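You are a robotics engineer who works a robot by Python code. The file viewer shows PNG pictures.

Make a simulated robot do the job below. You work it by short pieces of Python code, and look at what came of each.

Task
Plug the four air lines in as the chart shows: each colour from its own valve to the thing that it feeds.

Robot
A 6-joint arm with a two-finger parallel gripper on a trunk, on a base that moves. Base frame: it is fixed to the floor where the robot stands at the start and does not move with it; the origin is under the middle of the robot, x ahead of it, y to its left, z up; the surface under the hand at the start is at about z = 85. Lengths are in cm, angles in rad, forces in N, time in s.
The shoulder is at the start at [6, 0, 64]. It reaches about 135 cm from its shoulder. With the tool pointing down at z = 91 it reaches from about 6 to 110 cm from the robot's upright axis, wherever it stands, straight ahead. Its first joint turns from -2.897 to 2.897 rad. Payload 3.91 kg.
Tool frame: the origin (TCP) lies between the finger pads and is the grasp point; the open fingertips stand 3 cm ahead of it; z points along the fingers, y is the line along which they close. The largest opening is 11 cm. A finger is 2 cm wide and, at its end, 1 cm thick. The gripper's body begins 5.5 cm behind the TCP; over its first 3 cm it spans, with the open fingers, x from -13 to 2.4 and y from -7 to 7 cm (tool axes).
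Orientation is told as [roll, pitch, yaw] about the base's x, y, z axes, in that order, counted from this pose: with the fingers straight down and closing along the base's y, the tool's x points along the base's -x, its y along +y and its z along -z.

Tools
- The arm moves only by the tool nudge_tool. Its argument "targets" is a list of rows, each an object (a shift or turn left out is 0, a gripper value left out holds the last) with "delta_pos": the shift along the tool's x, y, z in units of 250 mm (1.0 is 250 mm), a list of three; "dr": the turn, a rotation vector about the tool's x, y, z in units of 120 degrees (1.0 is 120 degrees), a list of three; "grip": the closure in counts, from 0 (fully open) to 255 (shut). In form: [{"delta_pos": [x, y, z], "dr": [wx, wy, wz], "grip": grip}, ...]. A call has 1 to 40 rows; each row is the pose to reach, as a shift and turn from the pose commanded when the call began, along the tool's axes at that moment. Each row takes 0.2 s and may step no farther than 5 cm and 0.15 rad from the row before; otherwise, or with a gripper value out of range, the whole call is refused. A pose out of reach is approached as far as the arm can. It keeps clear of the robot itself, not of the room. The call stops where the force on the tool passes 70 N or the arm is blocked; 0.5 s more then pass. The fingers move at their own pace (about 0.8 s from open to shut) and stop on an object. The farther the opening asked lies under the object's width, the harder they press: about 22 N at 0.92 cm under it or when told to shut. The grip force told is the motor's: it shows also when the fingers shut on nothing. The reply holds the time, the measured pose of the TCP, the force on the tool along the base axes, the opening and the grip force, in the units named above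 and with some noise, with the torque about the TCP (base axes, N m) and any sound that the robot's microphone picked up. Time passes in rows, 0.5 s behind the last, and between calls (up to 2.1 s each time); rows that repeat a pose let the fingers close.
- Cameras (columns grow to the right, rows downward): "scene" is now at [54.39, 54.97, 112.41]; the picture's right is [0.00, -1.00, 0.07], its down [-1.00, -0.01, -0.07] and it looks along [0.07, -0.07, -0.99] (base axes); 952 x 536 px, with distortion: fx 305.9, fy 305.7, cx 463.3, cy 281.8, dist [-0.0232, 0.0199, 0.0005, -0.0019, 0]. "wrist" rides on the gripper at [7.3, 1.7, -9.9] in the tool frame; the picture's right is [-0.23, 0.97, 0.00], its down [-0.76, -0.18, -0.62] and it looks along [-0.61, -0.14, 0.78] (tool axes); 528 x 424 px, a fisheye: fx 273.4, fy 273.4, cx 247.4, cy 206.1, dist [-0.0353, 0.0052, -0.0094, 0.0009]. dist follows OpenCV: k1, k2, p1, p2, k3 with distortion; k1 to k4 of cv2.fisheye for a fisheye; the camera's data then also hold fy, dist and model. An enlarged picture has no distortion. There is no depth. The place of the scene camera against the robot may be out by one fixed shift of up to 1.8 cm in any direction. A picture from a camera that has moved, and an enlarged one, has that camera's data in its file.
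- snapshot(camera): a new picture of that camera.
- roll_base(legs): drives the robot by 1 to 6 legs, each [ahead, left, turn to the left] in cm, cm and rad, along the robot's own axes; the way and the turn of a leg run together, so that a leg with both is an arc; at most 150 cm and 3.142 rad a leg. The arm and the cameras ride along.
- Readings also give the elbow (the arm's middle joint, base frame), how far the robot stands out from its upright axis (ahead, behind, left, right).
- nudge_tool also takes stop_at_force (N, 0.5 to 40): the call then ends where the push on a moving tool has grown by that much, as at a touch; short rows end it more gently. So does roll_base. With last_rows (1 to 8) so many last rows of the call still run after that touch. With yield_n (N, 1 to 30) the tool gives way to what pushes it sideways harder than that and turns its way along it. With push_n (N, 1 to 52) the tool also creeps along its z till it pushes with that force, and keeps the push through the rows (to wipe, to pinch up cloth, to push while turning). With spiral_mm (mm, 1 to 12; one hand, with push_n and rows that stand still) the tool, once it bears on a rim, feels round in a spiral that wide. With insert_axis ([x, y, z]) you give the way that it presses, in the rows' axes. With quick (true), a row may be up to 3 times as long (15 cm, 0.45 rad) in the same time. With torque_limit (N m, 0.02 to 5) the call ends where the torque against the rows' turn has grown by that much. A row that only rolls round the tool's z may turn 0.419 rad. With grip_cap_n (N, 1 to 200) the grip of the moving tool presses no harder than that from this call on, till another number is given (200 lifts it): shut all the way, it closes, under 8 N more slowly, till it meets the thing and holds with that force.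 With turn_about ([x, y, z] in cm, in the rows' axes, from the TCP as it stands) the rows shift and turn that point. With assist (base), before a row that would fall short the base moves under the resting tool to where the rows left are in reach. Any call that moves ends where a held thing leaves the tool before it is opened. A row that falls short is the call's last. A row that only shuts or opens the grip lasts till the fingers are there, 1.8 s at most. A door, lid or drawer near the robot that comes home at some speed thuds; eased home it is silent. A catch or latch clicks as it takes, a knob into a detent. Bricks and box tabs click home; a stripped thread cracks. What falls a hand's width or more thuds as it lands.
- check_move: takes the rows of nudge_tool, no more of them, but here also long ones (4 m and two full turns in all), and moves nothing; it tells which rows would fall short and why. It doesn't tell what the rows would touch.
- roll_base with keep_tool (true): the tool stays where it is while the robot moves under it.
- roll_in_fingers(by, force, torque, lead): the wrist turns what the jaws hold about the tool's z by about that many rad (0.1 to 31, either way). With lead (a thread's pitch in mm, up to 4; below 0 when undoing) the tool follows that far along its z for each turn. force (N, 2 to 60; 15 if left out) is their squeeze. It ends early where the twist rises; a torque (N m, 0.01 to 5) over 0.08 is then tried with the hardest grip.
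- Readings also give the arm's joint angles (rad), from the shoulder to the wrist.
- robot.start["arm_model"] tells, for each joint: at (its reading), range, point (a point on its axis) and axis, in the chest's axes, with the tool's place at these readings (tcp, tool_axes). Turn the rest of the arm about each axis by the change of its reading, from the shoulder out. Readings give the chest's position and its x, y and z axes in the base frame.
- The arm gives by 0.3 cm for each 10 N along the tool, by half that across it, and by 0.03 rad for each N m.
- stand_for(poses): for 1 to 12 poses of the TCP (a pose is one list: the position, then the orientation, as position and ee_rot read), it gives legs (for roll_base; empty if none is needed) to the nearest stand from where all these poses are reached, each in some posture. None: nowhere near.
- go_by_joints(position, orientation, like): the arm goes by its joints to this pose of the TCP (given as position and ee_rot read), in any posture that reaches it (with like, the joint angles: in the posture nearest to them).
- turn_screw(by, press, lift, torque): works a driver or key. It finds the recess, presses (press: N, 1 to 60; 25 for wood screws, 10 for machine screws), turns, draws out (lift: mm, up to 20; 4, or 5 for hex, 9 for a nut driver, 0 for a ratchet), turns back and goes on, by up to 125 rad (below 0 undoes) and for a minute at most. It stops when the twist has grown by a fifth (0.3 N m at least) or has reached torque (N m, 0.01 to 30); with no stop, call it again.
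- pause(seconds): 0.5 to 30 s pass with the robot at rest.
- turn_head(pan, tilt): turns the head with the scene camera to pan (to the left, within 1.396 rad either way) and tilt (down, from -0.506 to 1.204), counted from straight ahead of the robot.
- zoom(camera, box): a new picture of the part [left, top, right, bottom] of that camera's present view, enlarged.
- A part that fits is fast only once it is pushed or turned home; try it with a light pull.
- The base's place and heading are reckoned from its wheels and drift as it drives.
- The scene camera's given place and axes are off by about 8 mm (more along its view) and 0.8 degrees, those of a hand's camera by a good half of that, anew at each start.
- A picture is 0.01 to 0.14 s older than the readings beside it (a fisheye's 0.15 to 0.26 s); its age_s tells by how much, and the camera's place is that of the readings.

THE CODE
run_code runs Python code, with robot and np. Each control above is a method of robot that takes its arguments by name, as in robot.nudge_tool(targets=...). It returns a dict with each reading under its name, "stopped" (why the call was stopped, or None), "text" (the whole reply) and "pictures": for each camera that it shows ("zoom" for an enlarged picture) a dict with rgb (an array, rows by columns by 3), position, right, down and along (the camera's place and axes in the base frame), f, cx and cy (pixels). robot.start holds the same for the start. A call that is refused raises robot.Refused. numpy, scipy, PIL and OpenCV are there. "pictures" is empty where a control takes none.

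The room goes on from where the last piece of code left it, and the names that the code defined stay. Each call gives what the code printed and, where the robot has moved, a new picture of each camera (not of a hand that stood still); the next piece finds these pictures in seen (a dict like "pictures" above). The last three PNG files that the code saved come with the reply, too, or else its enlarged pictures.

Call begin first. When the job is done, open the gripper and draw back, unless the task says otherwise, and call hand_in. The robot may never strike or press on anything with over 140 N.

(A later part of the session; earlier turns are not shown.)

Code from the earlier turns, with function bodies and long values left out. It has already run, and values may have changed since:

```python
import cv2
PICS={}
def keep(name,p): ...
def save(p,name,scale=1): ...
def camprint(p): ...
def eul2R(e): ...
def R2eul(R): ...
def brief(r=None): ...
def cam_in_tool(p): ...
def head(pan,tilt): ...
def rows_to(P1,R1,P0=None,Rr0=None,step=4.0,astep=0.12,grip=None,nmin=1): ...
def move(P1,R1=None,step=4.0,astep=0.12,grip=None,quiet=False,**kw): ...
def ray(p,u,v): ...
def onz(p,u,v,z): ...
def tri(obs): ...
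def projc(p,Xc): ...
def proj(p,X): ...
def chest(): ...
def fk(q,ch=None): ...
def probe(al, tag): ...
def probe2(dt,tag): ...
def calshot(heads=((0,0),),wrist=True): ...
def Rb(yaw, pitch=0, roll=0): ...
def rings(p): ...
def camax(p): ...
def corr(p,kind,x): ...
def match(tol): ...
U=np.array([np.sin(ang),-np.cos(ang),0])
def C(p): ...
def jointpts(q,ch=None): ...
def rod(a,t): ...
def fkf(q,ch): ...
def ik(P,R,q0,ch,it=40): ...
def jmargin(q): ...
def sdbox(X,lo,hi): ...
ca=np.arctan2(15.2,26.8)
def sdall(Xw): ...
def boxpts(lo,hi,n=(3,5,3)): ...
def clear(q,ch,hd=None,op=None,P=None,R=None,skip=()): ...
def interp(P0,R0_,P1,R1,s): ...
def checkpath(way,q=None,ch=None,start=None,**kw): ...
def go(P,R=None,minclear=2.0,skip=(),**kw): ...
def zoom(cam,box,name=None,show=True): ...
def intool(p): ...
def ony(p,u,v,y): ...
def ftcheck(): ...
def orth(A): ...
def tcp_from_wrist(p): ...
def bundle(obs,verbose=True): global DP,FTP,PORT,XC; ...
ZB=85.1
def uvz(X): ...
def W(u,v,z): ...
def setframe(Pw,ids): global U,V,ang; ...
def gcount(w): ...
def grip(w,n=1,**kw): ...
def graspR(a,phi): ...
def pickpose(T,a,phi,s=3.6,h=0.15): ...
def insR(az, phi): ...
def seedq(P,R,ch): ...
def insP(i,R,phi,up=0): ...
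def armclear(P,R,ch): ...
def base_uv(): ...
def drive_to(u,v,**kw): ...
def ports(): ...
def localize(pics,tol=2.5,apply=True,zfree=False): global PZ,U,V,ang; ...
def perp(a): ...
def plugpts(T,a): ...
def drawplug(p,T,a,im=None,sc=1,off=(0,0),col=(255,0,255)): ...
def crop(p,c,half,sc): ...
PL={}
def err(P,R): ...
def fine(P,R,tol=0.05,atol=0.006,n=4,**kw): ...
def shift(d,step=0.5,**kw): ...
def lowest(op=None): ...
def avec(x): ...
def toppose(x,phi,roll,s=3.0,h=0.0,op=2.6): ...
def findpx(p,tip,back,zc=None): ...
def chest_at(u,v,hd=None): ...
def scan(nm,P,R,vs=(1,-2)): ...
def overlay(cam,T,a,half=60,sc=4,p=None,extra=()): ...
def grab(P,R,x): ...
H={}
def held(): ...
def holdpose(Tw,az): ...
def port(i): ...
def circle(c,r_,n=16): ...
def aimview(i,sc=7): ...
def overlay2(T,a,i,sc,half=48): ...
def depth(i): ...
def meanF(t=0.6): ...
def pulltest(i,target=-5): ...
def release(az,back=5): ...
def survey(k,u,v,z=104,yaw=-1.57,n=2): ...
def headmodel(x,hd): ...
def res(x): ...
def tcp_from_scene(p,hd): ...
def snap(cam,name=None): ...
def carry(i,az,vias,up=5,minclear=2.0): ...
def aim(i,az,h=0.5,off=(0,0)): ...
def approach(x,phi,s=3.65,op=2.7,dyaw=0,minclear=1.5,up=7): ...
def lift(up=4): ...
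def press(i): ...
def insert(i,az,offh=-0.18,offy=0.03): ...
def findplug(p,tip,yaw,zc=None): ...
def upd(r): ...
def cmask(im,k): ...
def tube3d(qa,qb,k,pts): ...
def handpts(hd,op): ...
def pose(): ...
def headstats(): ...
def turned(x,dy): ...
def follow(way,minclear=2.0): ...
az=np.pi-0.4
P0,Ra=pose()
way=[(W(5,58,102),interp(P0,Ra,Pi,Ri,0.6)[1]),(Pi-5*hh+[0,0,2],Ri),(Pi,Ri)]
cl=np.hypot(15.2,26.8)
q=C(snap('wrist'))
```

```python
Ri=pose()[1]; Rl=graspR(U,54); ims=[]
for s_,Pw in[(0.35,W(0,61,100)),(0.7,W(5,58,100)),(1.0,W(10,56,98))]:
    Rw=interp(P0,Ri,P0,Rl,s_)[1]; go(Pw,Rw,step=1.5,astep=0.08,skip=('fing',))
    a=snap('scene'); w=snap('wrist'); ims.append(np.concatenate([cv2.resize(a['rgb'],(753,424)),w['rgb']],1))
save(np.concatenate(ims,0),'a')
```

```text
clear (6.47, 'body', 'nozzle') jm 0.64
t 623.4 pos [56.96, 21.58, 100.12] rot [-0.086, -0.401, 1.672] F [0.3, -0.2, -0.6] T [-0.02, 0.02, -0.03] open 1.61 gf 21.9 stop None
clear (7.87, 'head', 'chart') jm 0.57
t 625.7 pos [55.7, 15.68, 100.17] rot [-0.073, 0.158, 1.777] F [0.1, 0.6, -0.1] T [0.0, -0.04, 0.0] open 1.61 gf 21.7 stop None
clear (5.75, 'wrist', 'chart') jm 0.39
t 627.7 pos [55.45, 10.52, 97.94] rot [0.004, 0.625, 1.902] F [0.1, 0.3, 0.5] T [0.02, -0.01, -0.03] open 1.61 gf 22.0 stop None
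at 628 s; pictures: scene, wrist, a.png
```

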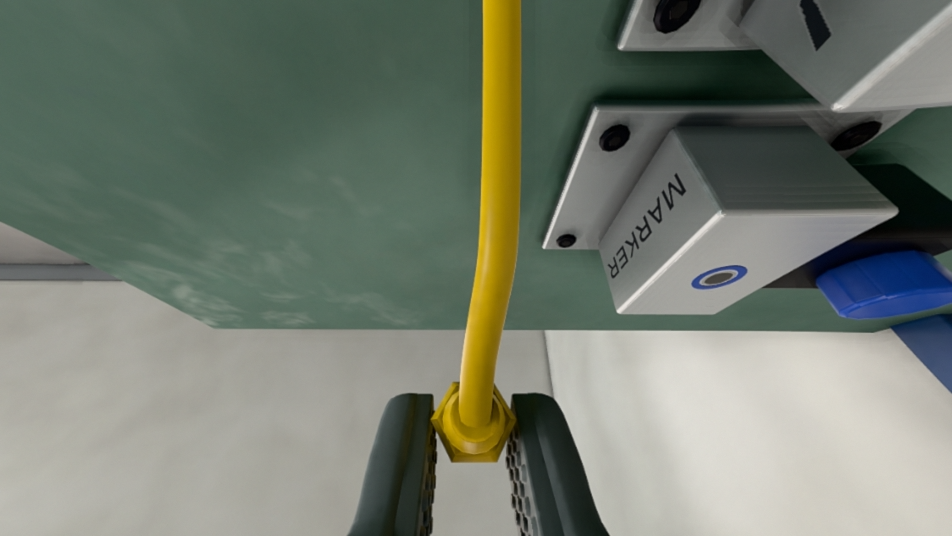

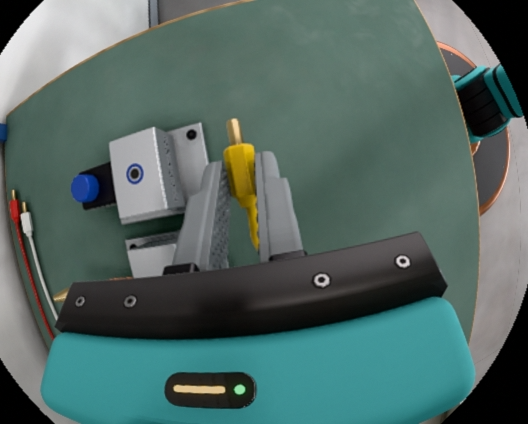

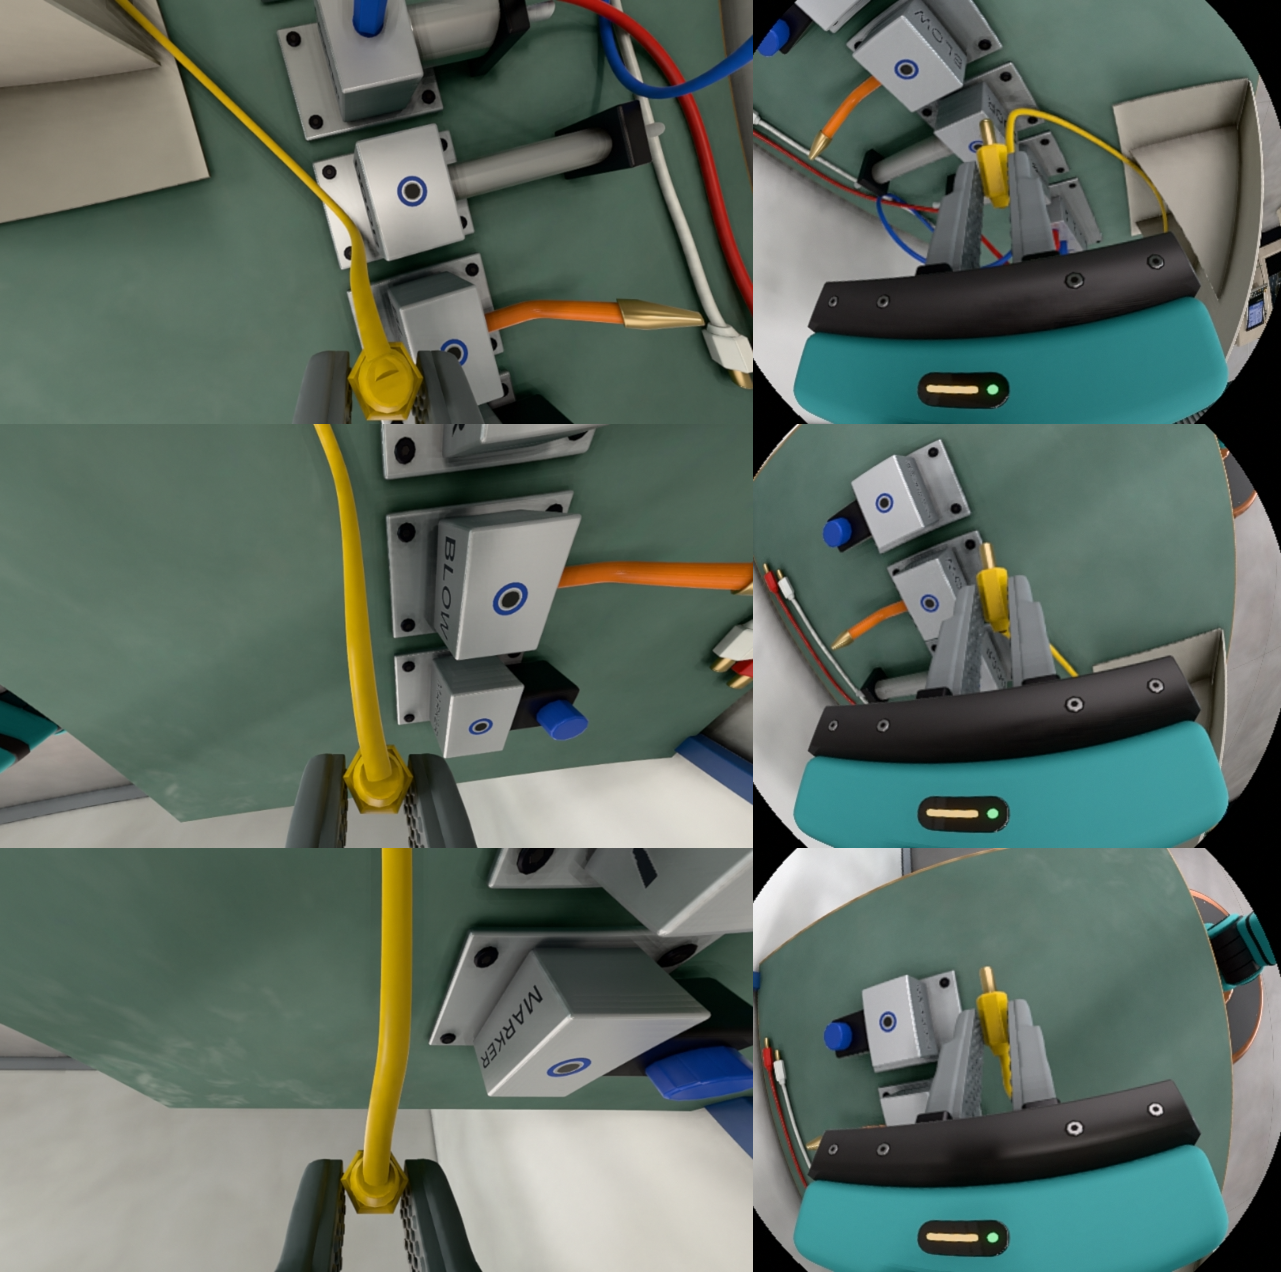

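```python
def two():
    a=snap('scene'); w=snap('wrist'); return np.concatenate([cv2.resize(a['rgb'],(753,424)),w['rgb']],1)
way=[(W(9,55,92),Rb(1.57,0.6)),(W(4,55,91),Rb(1.57,0.35)),(W(0,55,90.5),Rb(1.57,0.1)),(W(-3,55,91),Rb(1.57,-0.3)),(W(-5,55.5,92),Rb(1.57-0.1,-0.7))]
for k in range(1,6): print(checkpath(way[:k],skip=('fing',))[:3], (way[k-1][0]+way[k-1][1]@H['T'])[2]-ZB)
ims=[]
for k,(Pw,Rw) in enumerate(way):
    r=go(Pw,Rw,step=1.0,astep=0.06,skip=('fing',),minclear=1.8)
    if k>=2: ims.append(two())
save(np.concatenate(ims,0),'a')
```

```text
(True, np.float64(0.44), (4.49, 'head', 'bench')) 4.544164619647333
(True, np.float64(0.44), (4.11, 'wrist', 'chart')) 2.489702701909877
(True, np.float64(0.44), (4.11, 'wrist', 'chart')) 1.1472765526611397
(True, np.float64(0.44), (4.11, 'wrist', 'chart')) 0.865084225669321
(True, np.float64(0.44), (4.11, 'wrist', 'chart')) 1.8777943916872317
clear (4.49, 'head', 'bench') jm 0.44
t 629.6 pos [54.23, 11.08, 91.88] rot [0.0, 0.605, 1.899] F [-0.2, -0.6, 0.2] T [-0.02, 0.0, -0.01] open 1.61 gf 22.0 stop None
clear (4.11, 'wrist', 'chart') jm 0.54
t 631.3 pos [52.69, 15.78, 91.0] rot [-0.003, 0.347, 1.897] F [0.2, -0.1, 0.7] T [0.0, -0.07, 0.03] open 1.61 gf 21.6 stop None
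clear (4.5, 'wrist', 'chart') jm 0.65
t 632.8 pos [51.18, 19.57, 90.49] rot [0.004, 0.102, 1.898] F [0.5, 0.1, 0.7] T [-0.01, -0.02, 0.01] open 1.61 gf 21.6 stop None
clear (5.78, 'body', 'devs') jm 0.61
t 634.8 pos [50.35, 22.26, 90.97] rot [-0.001, -0.303, 1.9] F [0.2, -0.1, 1.1] T [0.0, 0.0, 0.0] open 1.61 gf 22.1 stop None
clear (5.01, 'body', 'devs') jm 0.53
t 636.7 pos [50.12, 24.44, 92.03] rot [0.0, -0.699, 1.798] F [0.2, 0.2, 0.5] T [0.01, -0.02, 0.03] open 1.61 gf 22.1 stop None
at 637 s; pictures: scene, wrist, a.png
```

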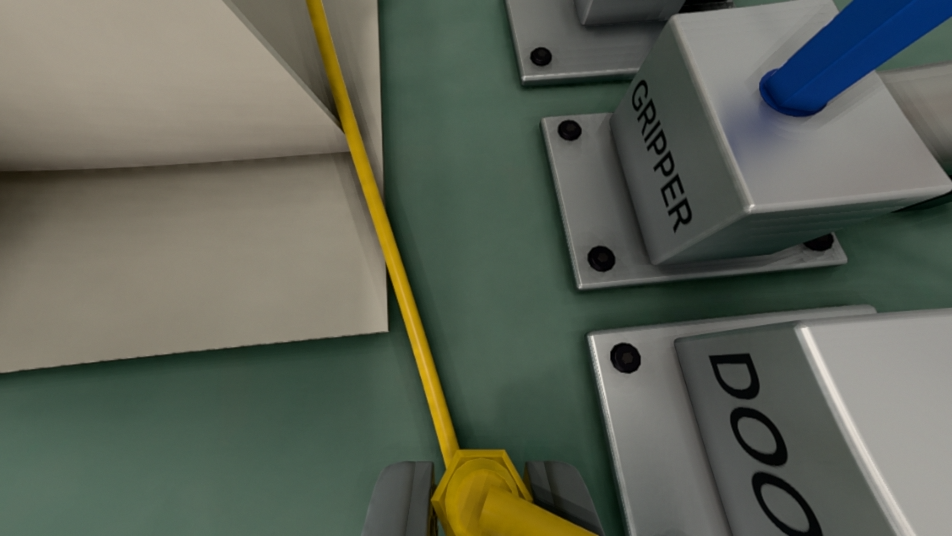

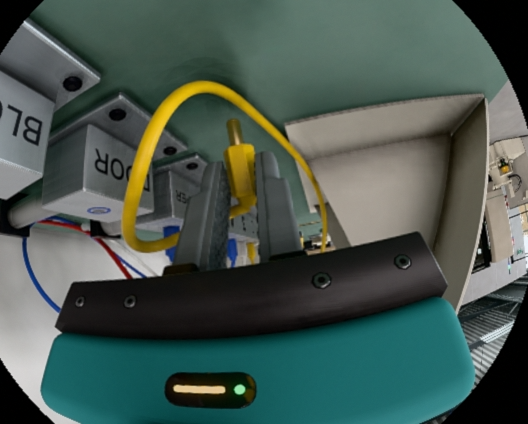

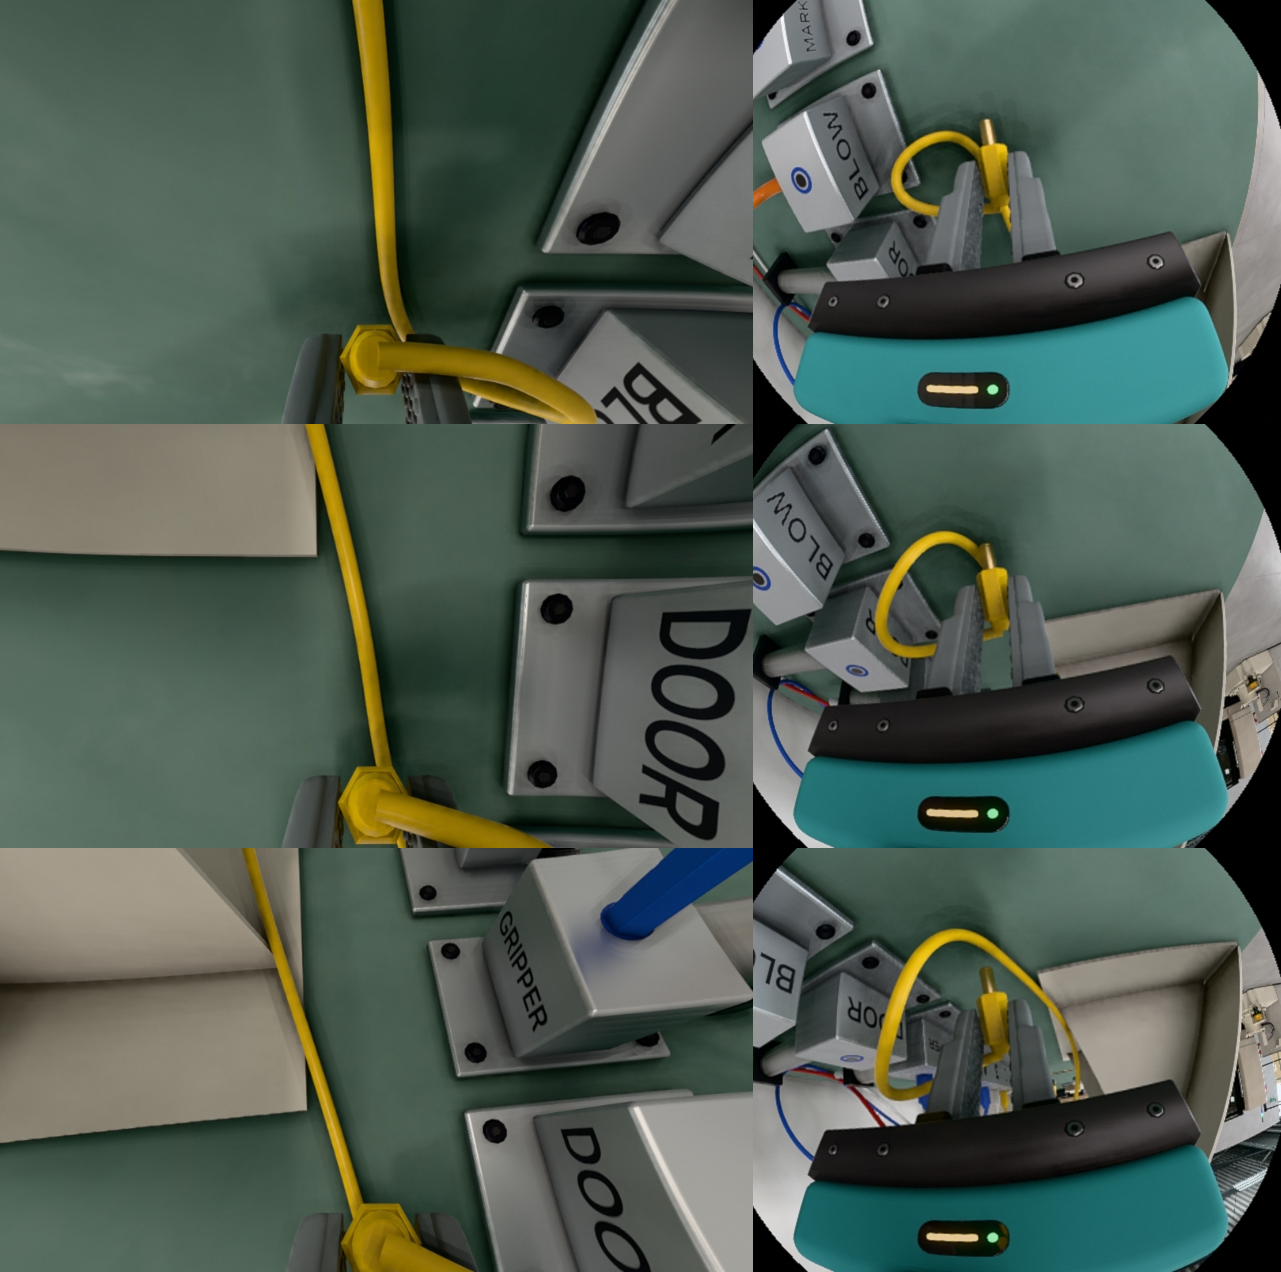

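```python
az=np.pi-0.4; Pi,Ri=holdpose(port(5)+[0,0,2.5],az); print(uvz(Pi))
ims=[]
for Pw,Rw in[(W(-4.5,56,95),Rb(1.57-0.2,-0.85)),(W(-4.5,58,97.5),Ri),(W(-4.2,62,97.5),Ri)]:
    r=go(Pw,Rw,step=1.0,astep=0.06,skip=('fing',),minclear=1.8); ims.append(two())
save(np.concatenate(ims,0),'a')
```

```text
[-3.97  64.981 97.237]
clear (6.62, 'head', 'chart') jm 0.52
t 638.0 pos [50.73, 24.15, 95.06] rot [-0.001, -0.852, 1.701] F [0.2, -0.3, 0.7] T [-0.03, 0.0, 0.0] open 1.61 gf 21.7 stop None
clear (7.0, 'head', 'chart') jm 0.51
t 639.2 pos [52.75, 24.79, 97.52] rot [0.001, -0.955, 1.5] F [0.6, 0.0, -0.5] T [-0.03, 0.01, 0.01] open 1.61 gf 21.6 stop None
clear (6.57, 'body', 'nozzle') jm 0.57
t 640.7 pos [56.5, 25.74, 97.67] rot [-0.008, -0.943, 1.51] F [0.1, 0.0, -0.2] T [0.0, -0.04, 0.01] open 1.61 gf 22.3 stop None
at 641 s; pictures: scene, wrist, a.png
```

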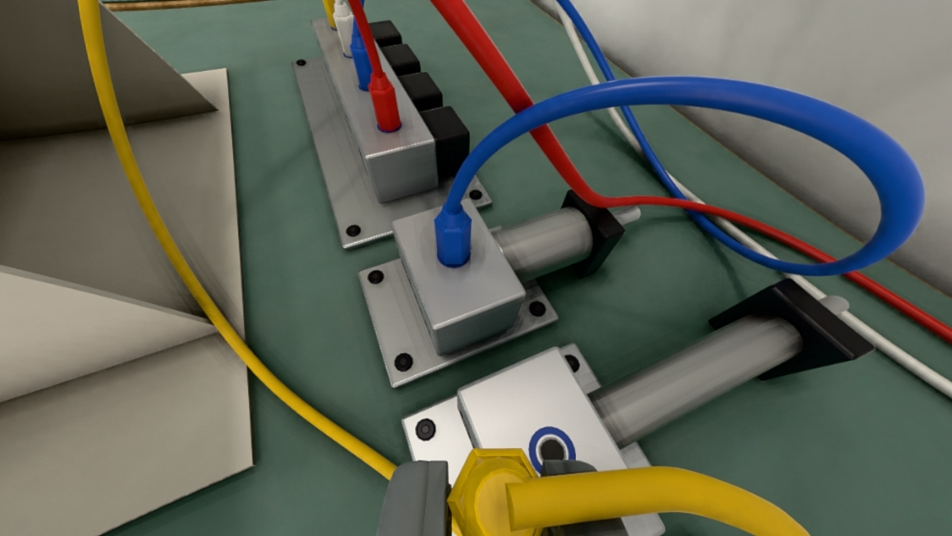

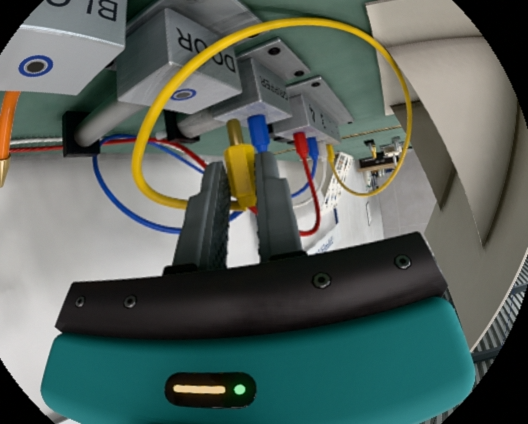

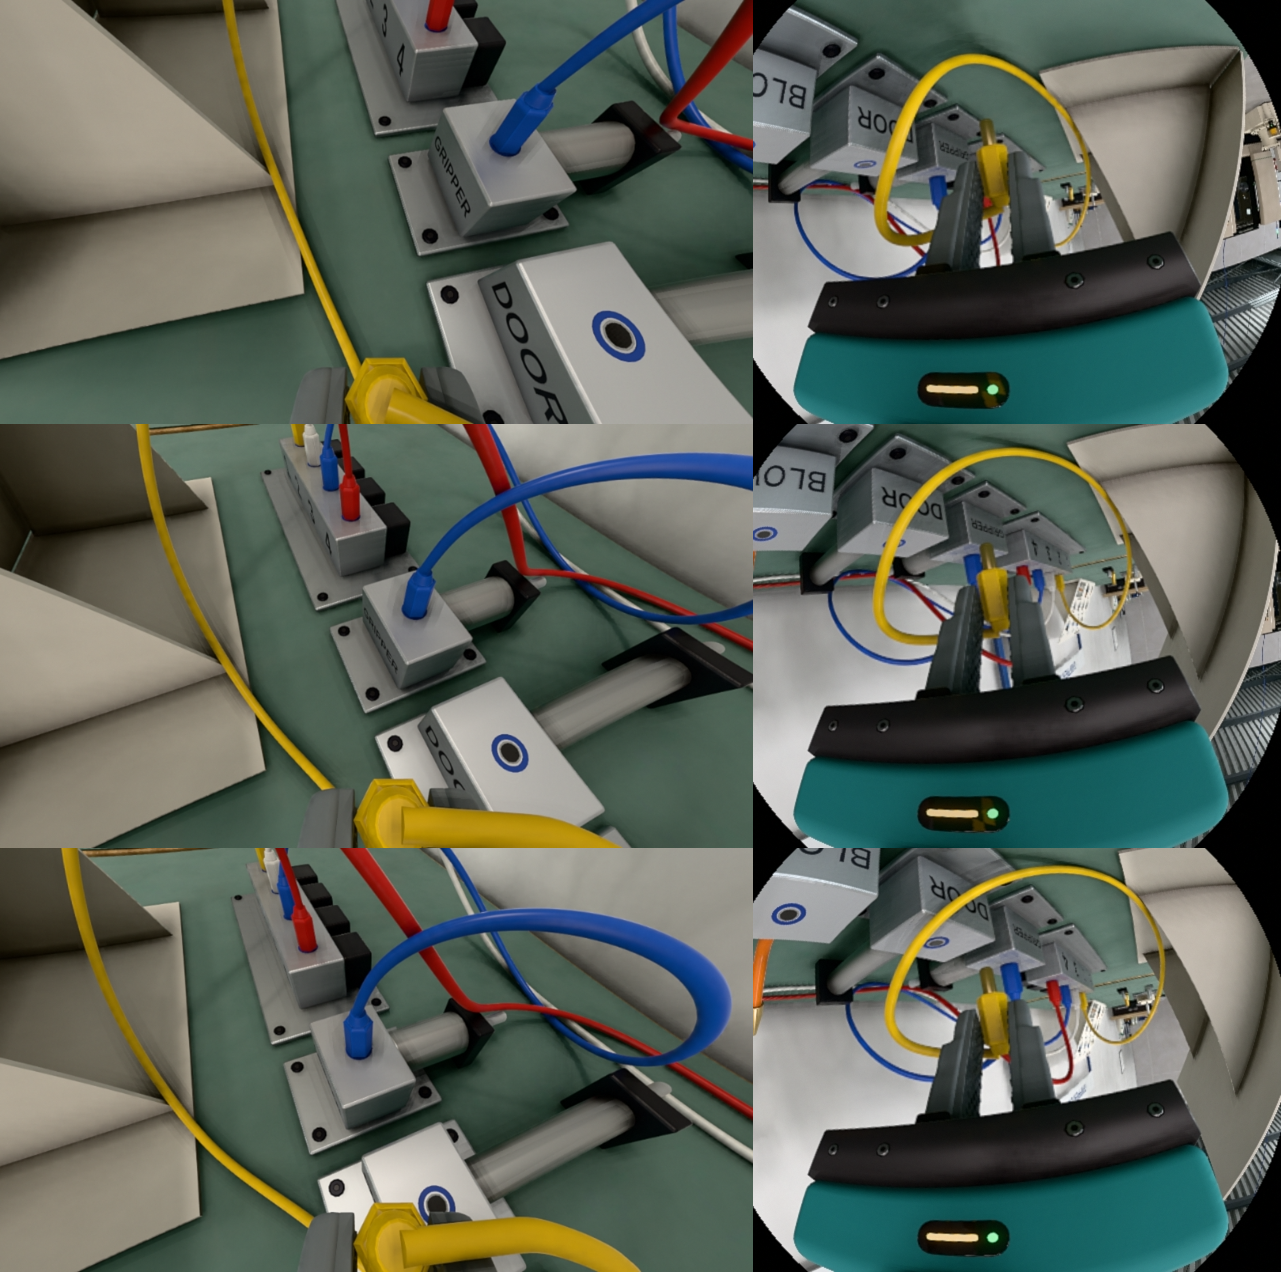

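```python
back=[(W(-4.5,57,96),Rb(1.57-0.2,-0.85)),(W(-3,55,93),Rb(1.57,-0.3)),(W(1,55,92),Rb(1.57,0.1)),(W(6,55,92),Rb(1.57,0.4)),(W(11,56,91.5),Rb(1.57,0.55)),(W(14.5,56.5,89.8),Rb(1.57,0.55))]
print(checkpath(back,skip=('fing',))[:3])
ims=[]
for k,(Pw,Rw) in enumerate(back):
    r=go(Pw,Rw,step=1.0,astep=0.06,skip=('fing',),minclear=1.5,quiet=True)
    if k in(2,3,5): ims.append(two()); brief()
save(np.concatenate(ims,0),'a')
```

```text
(True, np.float64(0.54), (2.76, 'head', 'bench'))
t 647.1 pos [51.55, 18.59, 92.09] rot [-0.003, 0.099, 1.894] F [-0.2, -1.3, 0.4] T [-0.01, -0.01, 0.01] open 1.61 gf 22.1 stop None
t 649.0 pos [53.27, 13.85, 92.0] rot [-0.005, 0.403, 1.899] F [-0.9, -0.3, 0.5] T [0.0, 0.01, 0.03] open 1.61 gf 22.1 stop None
t 651.9 pos [57.65, 6.39, 89.85] rot [-0.004, 0.551, 1.899] F [0.8, 0.0, -0.5] T [0.04, -0.02, -0.04] open 1.61 gf 22.2 stop None
at 652 s; pictures: scene, wrist, a.png
```

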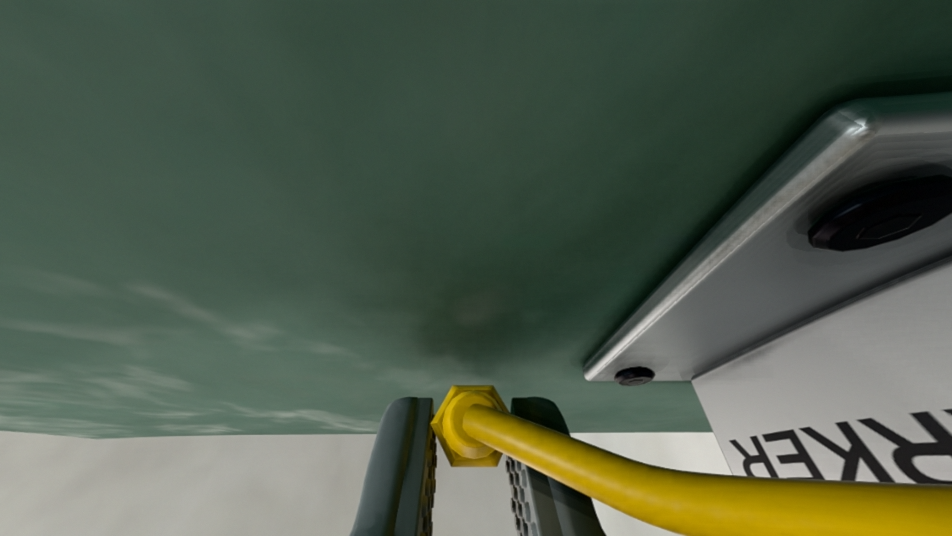

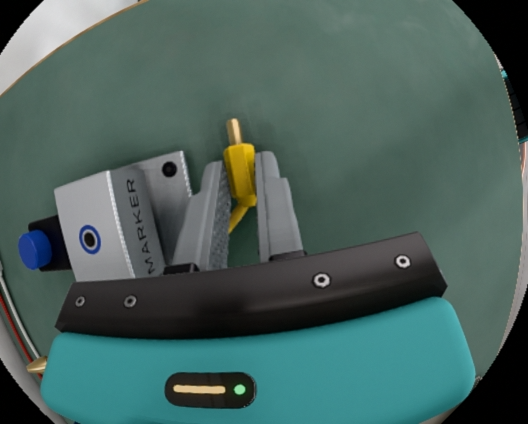

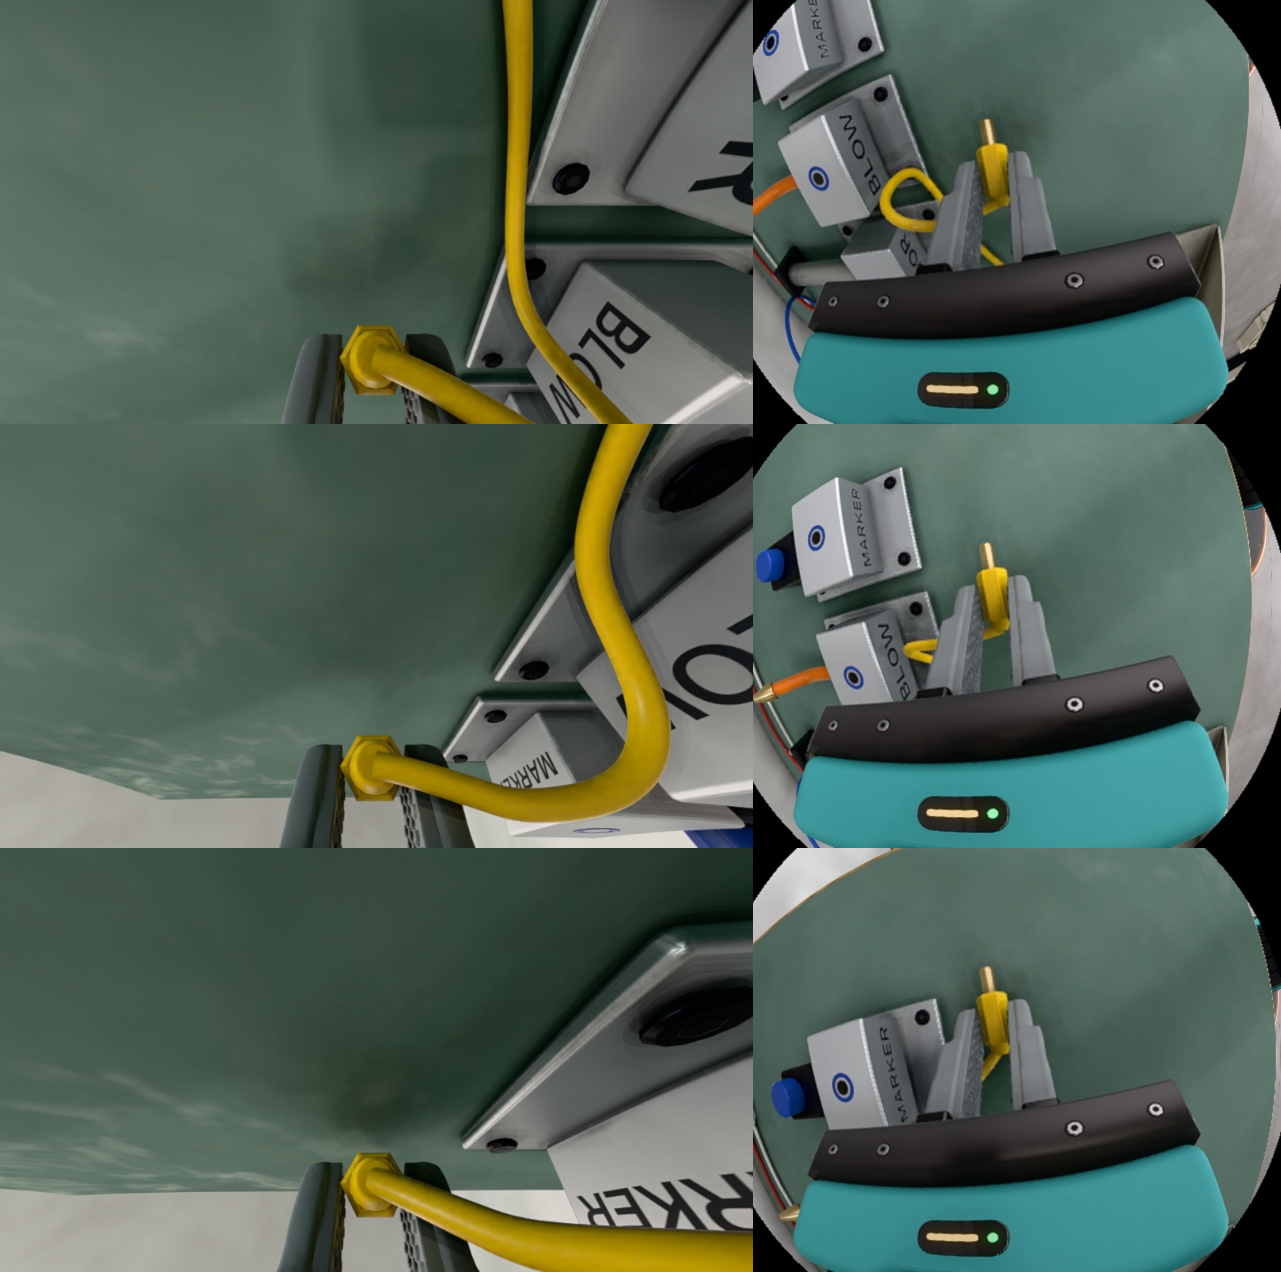

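```python
Rl=graspR(U,54.4); Tt=W(19,53,ZB+0.95); Pl=Tt-Rl@H['T']
head(1.39,0.4) if 0 else None
go(Pl+[0,0,2.5],Rl,step=1,skip=('fing',),minclear=1.5)
head(1.39,0.4)
r=move(Pl+[0,0,-0.25],Rl,step=0.3,stop_at_force=2.5); print(lowest()-ZB)
w0=snap('wrist'); grip(4.0,n=4); w1=snap('wrist')
shift(np.array([0,0,7.0]),step=1.5); go(W(10,58,118),Rb(1.57,0),skip=('fing',)); head(0,0)
save(np.concatenate([w0['rgb'],w1['rgb']],1),'a')
```

```text
clear (3.1, 'head', 'bench') jm 0.54
t 653.2 pos [54.05, 5.26, 90.69] rot [-0.001, 0.625, 1.903] F [0.5, 0.8, -0.3] T [-0.02, 0.0, -0.03] open 1.61 gf 22.1 stop None
head [1.388, 0.4] None None [54.8, 30.5, 41.5, 30.5]
t 658.0 pos [54.09, 5.26, 88.15] rot [0.004, 0.62, 1.903] F [0.1, -1.5, 1.3] T [-0.05, 0.02, -0.04] open 1.61 gf 21.1 stop stopped in row 10: the force on the tool changed by as much as was asked; the commanded pose now lies on the row's line, as far along as the tool got
    {'stopped in row 10': "the force on the tool changed by as much as was asked; the commanded pose now lies on the row's line, as far along as the tool got"}
0.04320750070429824
t 659.1 pos [54.1, 5.29, 88.12] rot [0.004, 0.62, 1.905] F [0.6, -0.5, -0.4] T [0.02, 0.0, 0.02] open 4.01 gf 0.0 stop None
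    {'mean force': [0.09, -0.3, 0.77]}
t 660.7 pos [54.09, 5.25, 95.15] rot [0.005, 0.62, 1.905] F [0.4, 0.3, 0.0] T [0.0, 0.01, -0.01] open 4.01 gf 0.0 stop None
clear (7.4, 'head', 'chart') jm 0.24
t 662.6 pos [57.18, 11.08, 118.06] rot [-0.002, 0.001, 1.896] F [-0.7, 0.2, -0.6] T [0.03, 0.01, -0.01] open 4.01 gf 0.1 stop None
head [0.0, -0.002] None None [59.4, 30.5, 41.6, 30.5]
at 664 s; pictures: scene, wrist, a.png
```

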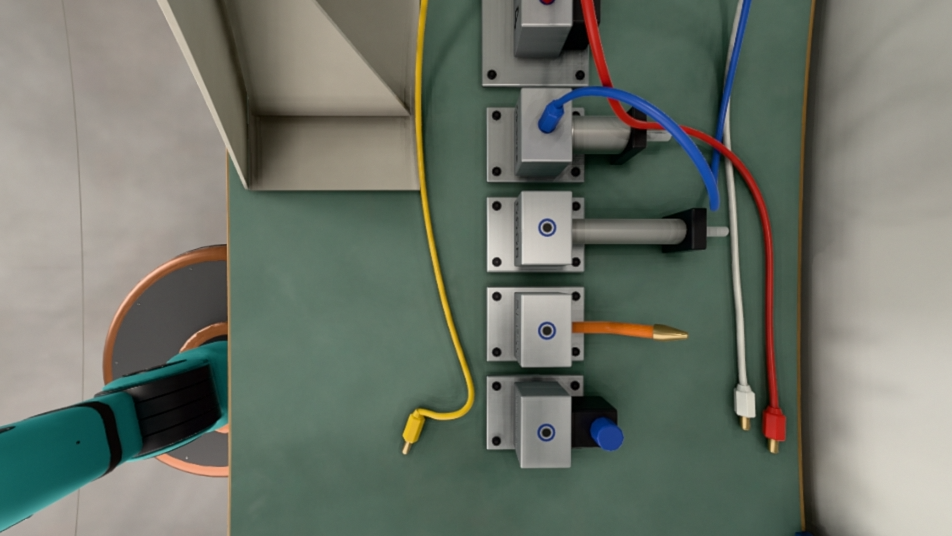

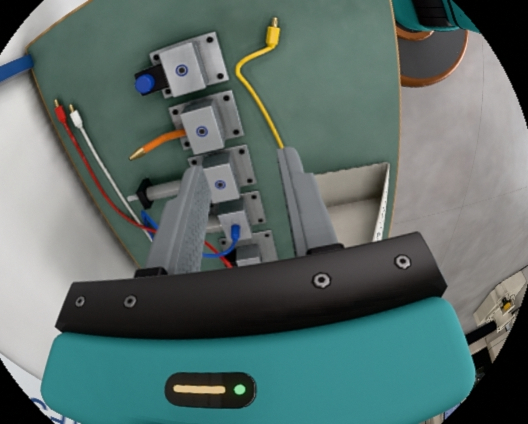

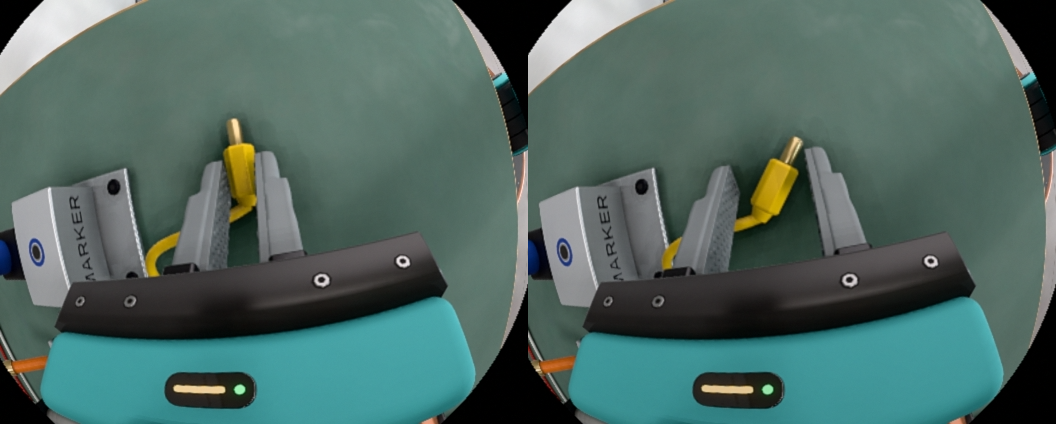

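```python
a=zoom('scene',[360,330,540,470],'k0'); upd(robot.pause(seconds=20)); b=zoom('scene',[360,330,540,470],'k1')
print(np.abs(a['rgb'].astype(int)-b['rgb']).mean())
go(W(24,54,102),Rb(1.57,0),skip=('fing',)); p1=snap('scene','K1'); w1=snap('wrist','K1w')
save(np.concatenate([cv2.resize(a['rgb'],(476,268)),cv2.resize(b['rgb'],(476,268))],1),'a')
z=zoom('wrist',[140,60,340,260]); save(z,'b')
```

```text
1.2294584500466854
clear (14.0, 'head', 'chart') jm 0.28
t 686.3 pos [58.41, -3.45, 101.94] rot [-0.001, -0.004, 1.896] F [-0.5, -0.6, 0.8] T [-0.04, 0.0, -0.02] open 4.01 gf 0.0 stop None
at 686 s; pictures: scene, wrist, a.png, b.png
```

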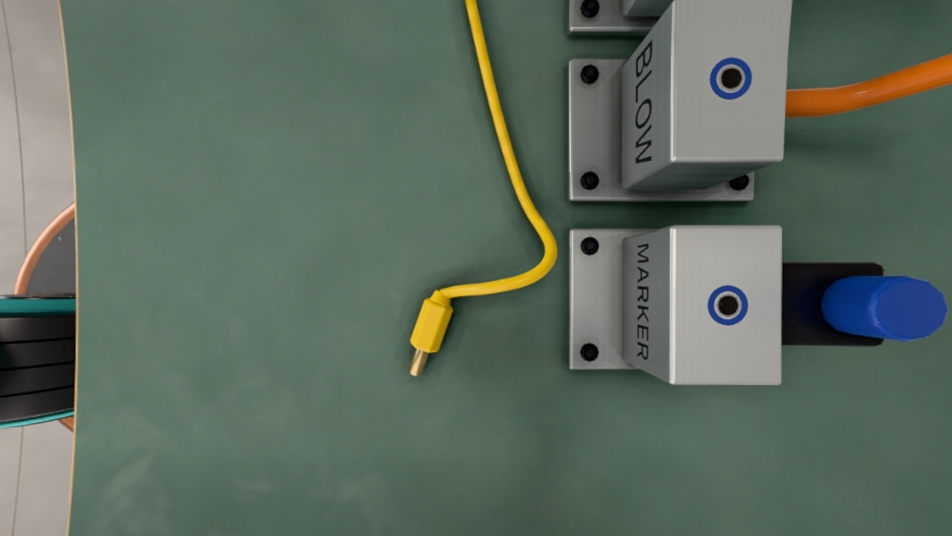

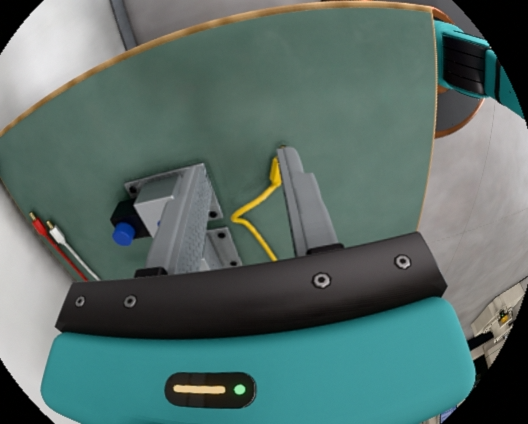

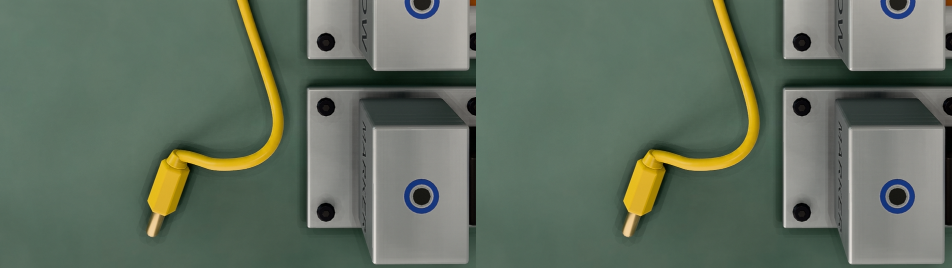

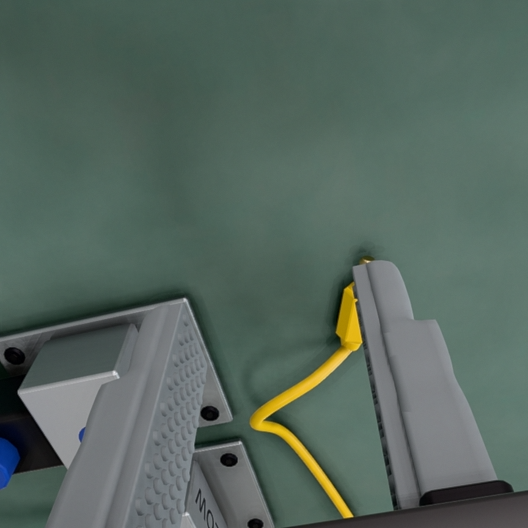

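```python
qa,qb=C(PICS['k1']),C(PICS['K1'])
save(PICS['k1'],'a')
z=zoom('scene',[370,190,600,400],'K2'); save(z,'b')
print(PICS['k1']['rgb'].shape,z['rgb'].shape)
x,im=findpx(PICS['K1'],(414,376),(441,293)); print(x); save(im,'c')
```

```text
(537, 952, 3) (537, 952, 3)
[18.198 51.26   5.934]
at 686 s; pictures: a.png, b.png, c.png
```

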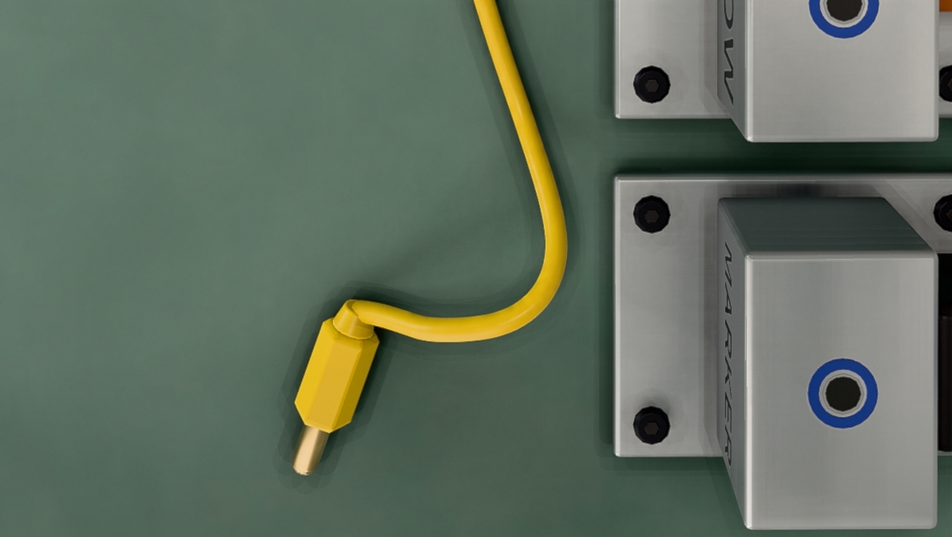

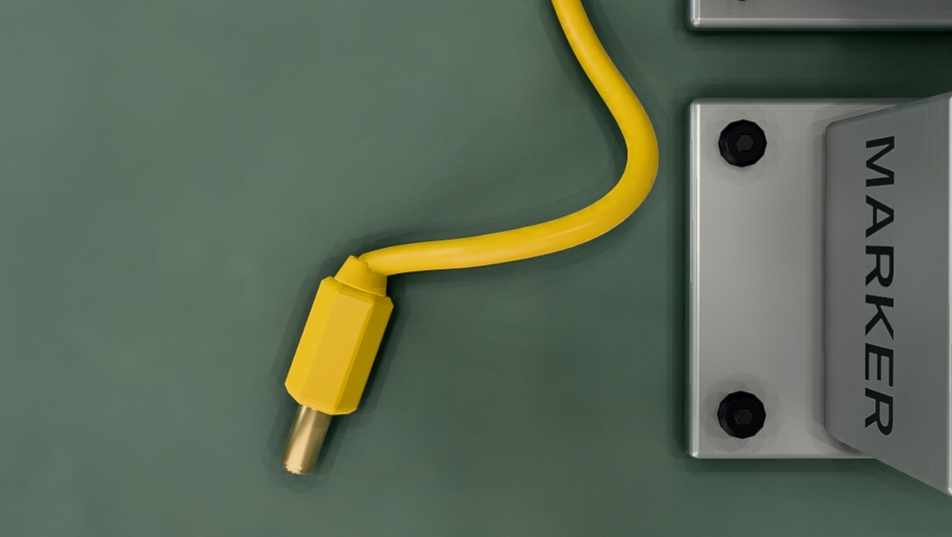

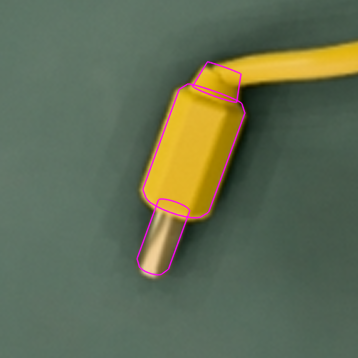

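```python
print(tube3d(C(PICS['K2']),C(PICS['k1']),'yel',[(400,260),(470,252),(560,235),(620,205),(642,160),(620,100),(575,15)]))
x[2]-=2*np.pi; PL['yel']=x; phi=56
head(1.39,0.4)
go(W(17,53,100),graspR(avec(x),70),skip=('fing',))
P,R=approach(x,phi,s=3.7,op=2.6,up=6)
r=grab(P,R,x); lift(3.0)
head(0,0.4); save(overlay('scene',*held(),half=150,sc=2),'c')
```

```text
[[[13.5, 53.7, 86.5], [13.4, 53.7, 89.0], [13.4, 53.7, 90.2]], [[13.3, 55.1, 87.8], [13.3, 55.1, 88.6]], [[13.0, 56.8, 88.4]], [[12.3, 58.3, 87.4]], [[11.5, 58.3, 88.9]], [[10.0, 58.4, 86.7], [11.0, 56.9, 92.7]], [[8.0, 57.7, 85.8], [10.3, 55.9, 94.4]]]
head [1.389, 0.4] None None [60.4, 30.5, 30.5, 30.5]
clear (11.99, 'head', 'chart') jm 0.4
t 689.9 pos [54.78, 2.9, 100.06] rot [-0.004, 0.349, 1.554] F [0.7, -1.2, 0.0] T [-0.01, -0.02, -0.02] open 4.01 gf 0.1 stop None
t 690.4 pos [54.79, 2.94, 100.04] rot [-0.005, 0.351, 1.555] F [-0.5, 0.2, -0.5] T [0.0, 0.0, -0.02] open 2.6 gf 0.0 stop None
    {'mean force': [0.1, 0.05, 0.0]}
to bottom (True, np.float64(0.35), (3.2, 'body', 'devs'))
fine 2 [0.043 0.078 0.027] 0.0019
t 696.2 pos [53.62, 5.65, 88.19] rot [-0.004, 0.596, 1.549] F [0.4, 0.2, 0.2] T [-0.01, -0.02, -0.02] open 2.6 gf 0.1 stop None
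low 0.023909117881927955 [ 0.022 -0.049  0.069]
t 697.2 pos [53.63, 5.63, 88.18] rot [-0.005, 0.596, 1.552] F [-0.1, 0.4, 0.8] T [0.04, 0.0, 0.02] open 1.61 gf 21.9 stop None
    {'mean force': [-0.09, 0.42, 0.52]}
low 0.0172350033667783
in hand [2.47  0.    4.407] [0.828 0.    0.56 ] 55.93441762190818
t 698.5 pos [53.73, 5.62, 91.12] rot [-0.005, 0.596, 1.552] F [0.2, 0.7, -0.1] T [0.02, 0.02, -0.01] open 1.61 gf 22.1 stop None
head [0.002, 0.4] None None [55.8, 30.5, 42.0, 30.5]
at 700 s; pictures: scene, wrist, b.png, a.png, c.png
```

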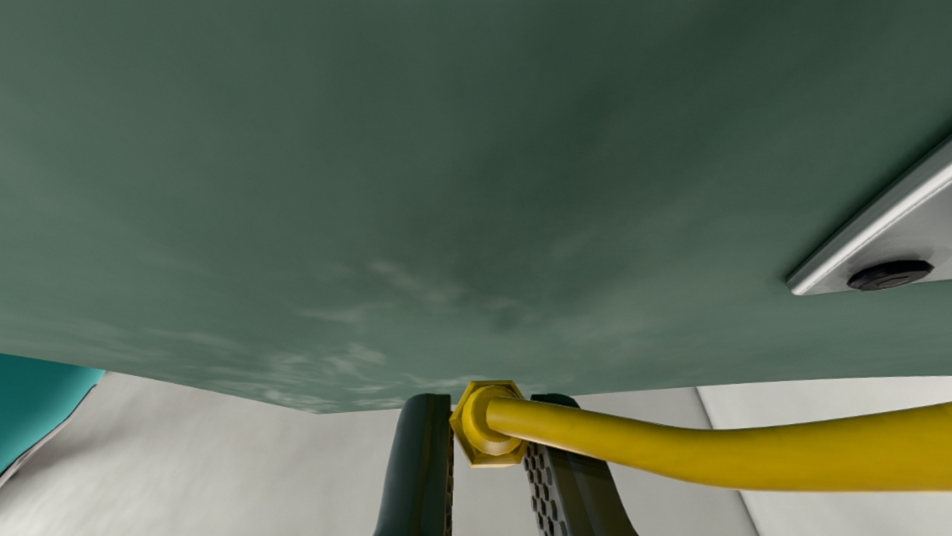

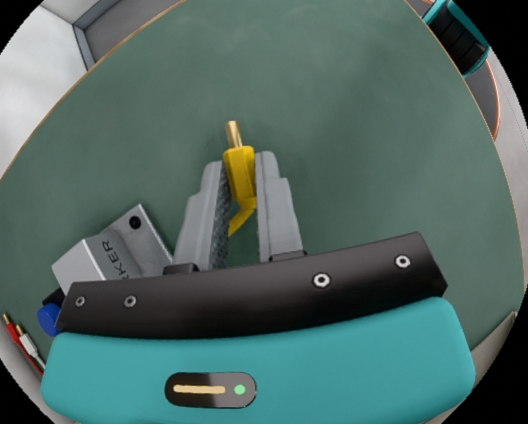

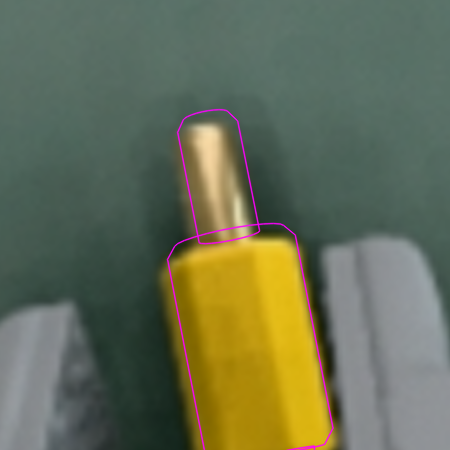

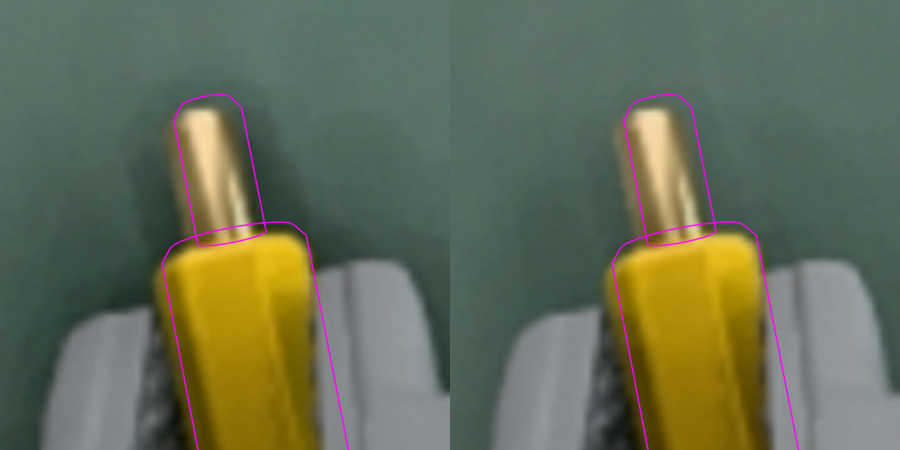

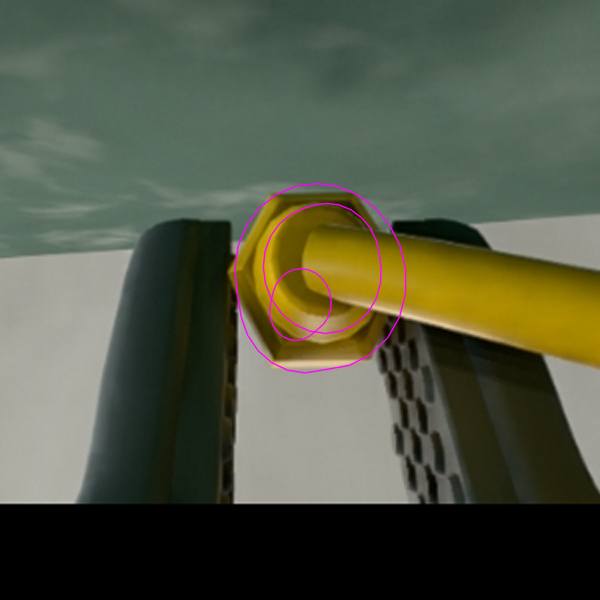

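```python
H['T']=H['T']-0.14*H['a']+np.array([0,-0.02,0])
az=np.pi-0.4; Pi,Ri=holdpose(port(5)+[0,0,2.0],az); P0,Ra=pose()
way=[(W(10.5,54,95),interp(P0,Ra,Pi,Ri,0.1)[1]),(W(5.5,56,98),interp(P0,Ra,Pi,Ri,0.32)[1]),(W(0.5,59,99),interp(P0,Ra,Pi,Ri,0.65)[1]),(W(-3,63,98),Ri)]
print(checkpath(way+[(Pi,Ri)],skip=('fing',))[:3]); ims=[]
for k,(Pw,Rw) in enumerate(way):
    r=go(Pw,Rw,step=1.0,astep=0.06,skip=('fing',),minclear=1.8,quiet=True)
    if k>0: ims.append(two()); brief()
save(np.concatenate(ims,0),'a')
```

```text
(True, np.float64(0.4), (3.56, 'head', 'devs'))
t 704.3 pos [54.1, 14.62, 98.01] rot [-0.01, 0.093, 1.541] F [0.5, -0.2, 0.0] T [-0.02, -0.03, 0.0] open 1.61 gf 21.8 stop None
t 706.6 pos [55.15, 20.19, 99.0] rot [-0.008, -0.426, 1.52] F [-1.0, -0.5, -0.1] T [0.01, 0.02, -0.01] open 1.61 gf 21.8 stop None
t 709.1 pos [57.95, 24.9, 98.04] rot [0.007, -0.978, 1.496] F [0.7, 0.0, -0.6] T [0.0, 0.01, -0.02] open 1.61 gf 22.0 stop None
at 709 s; pictures: scene, wrist, a.png
```

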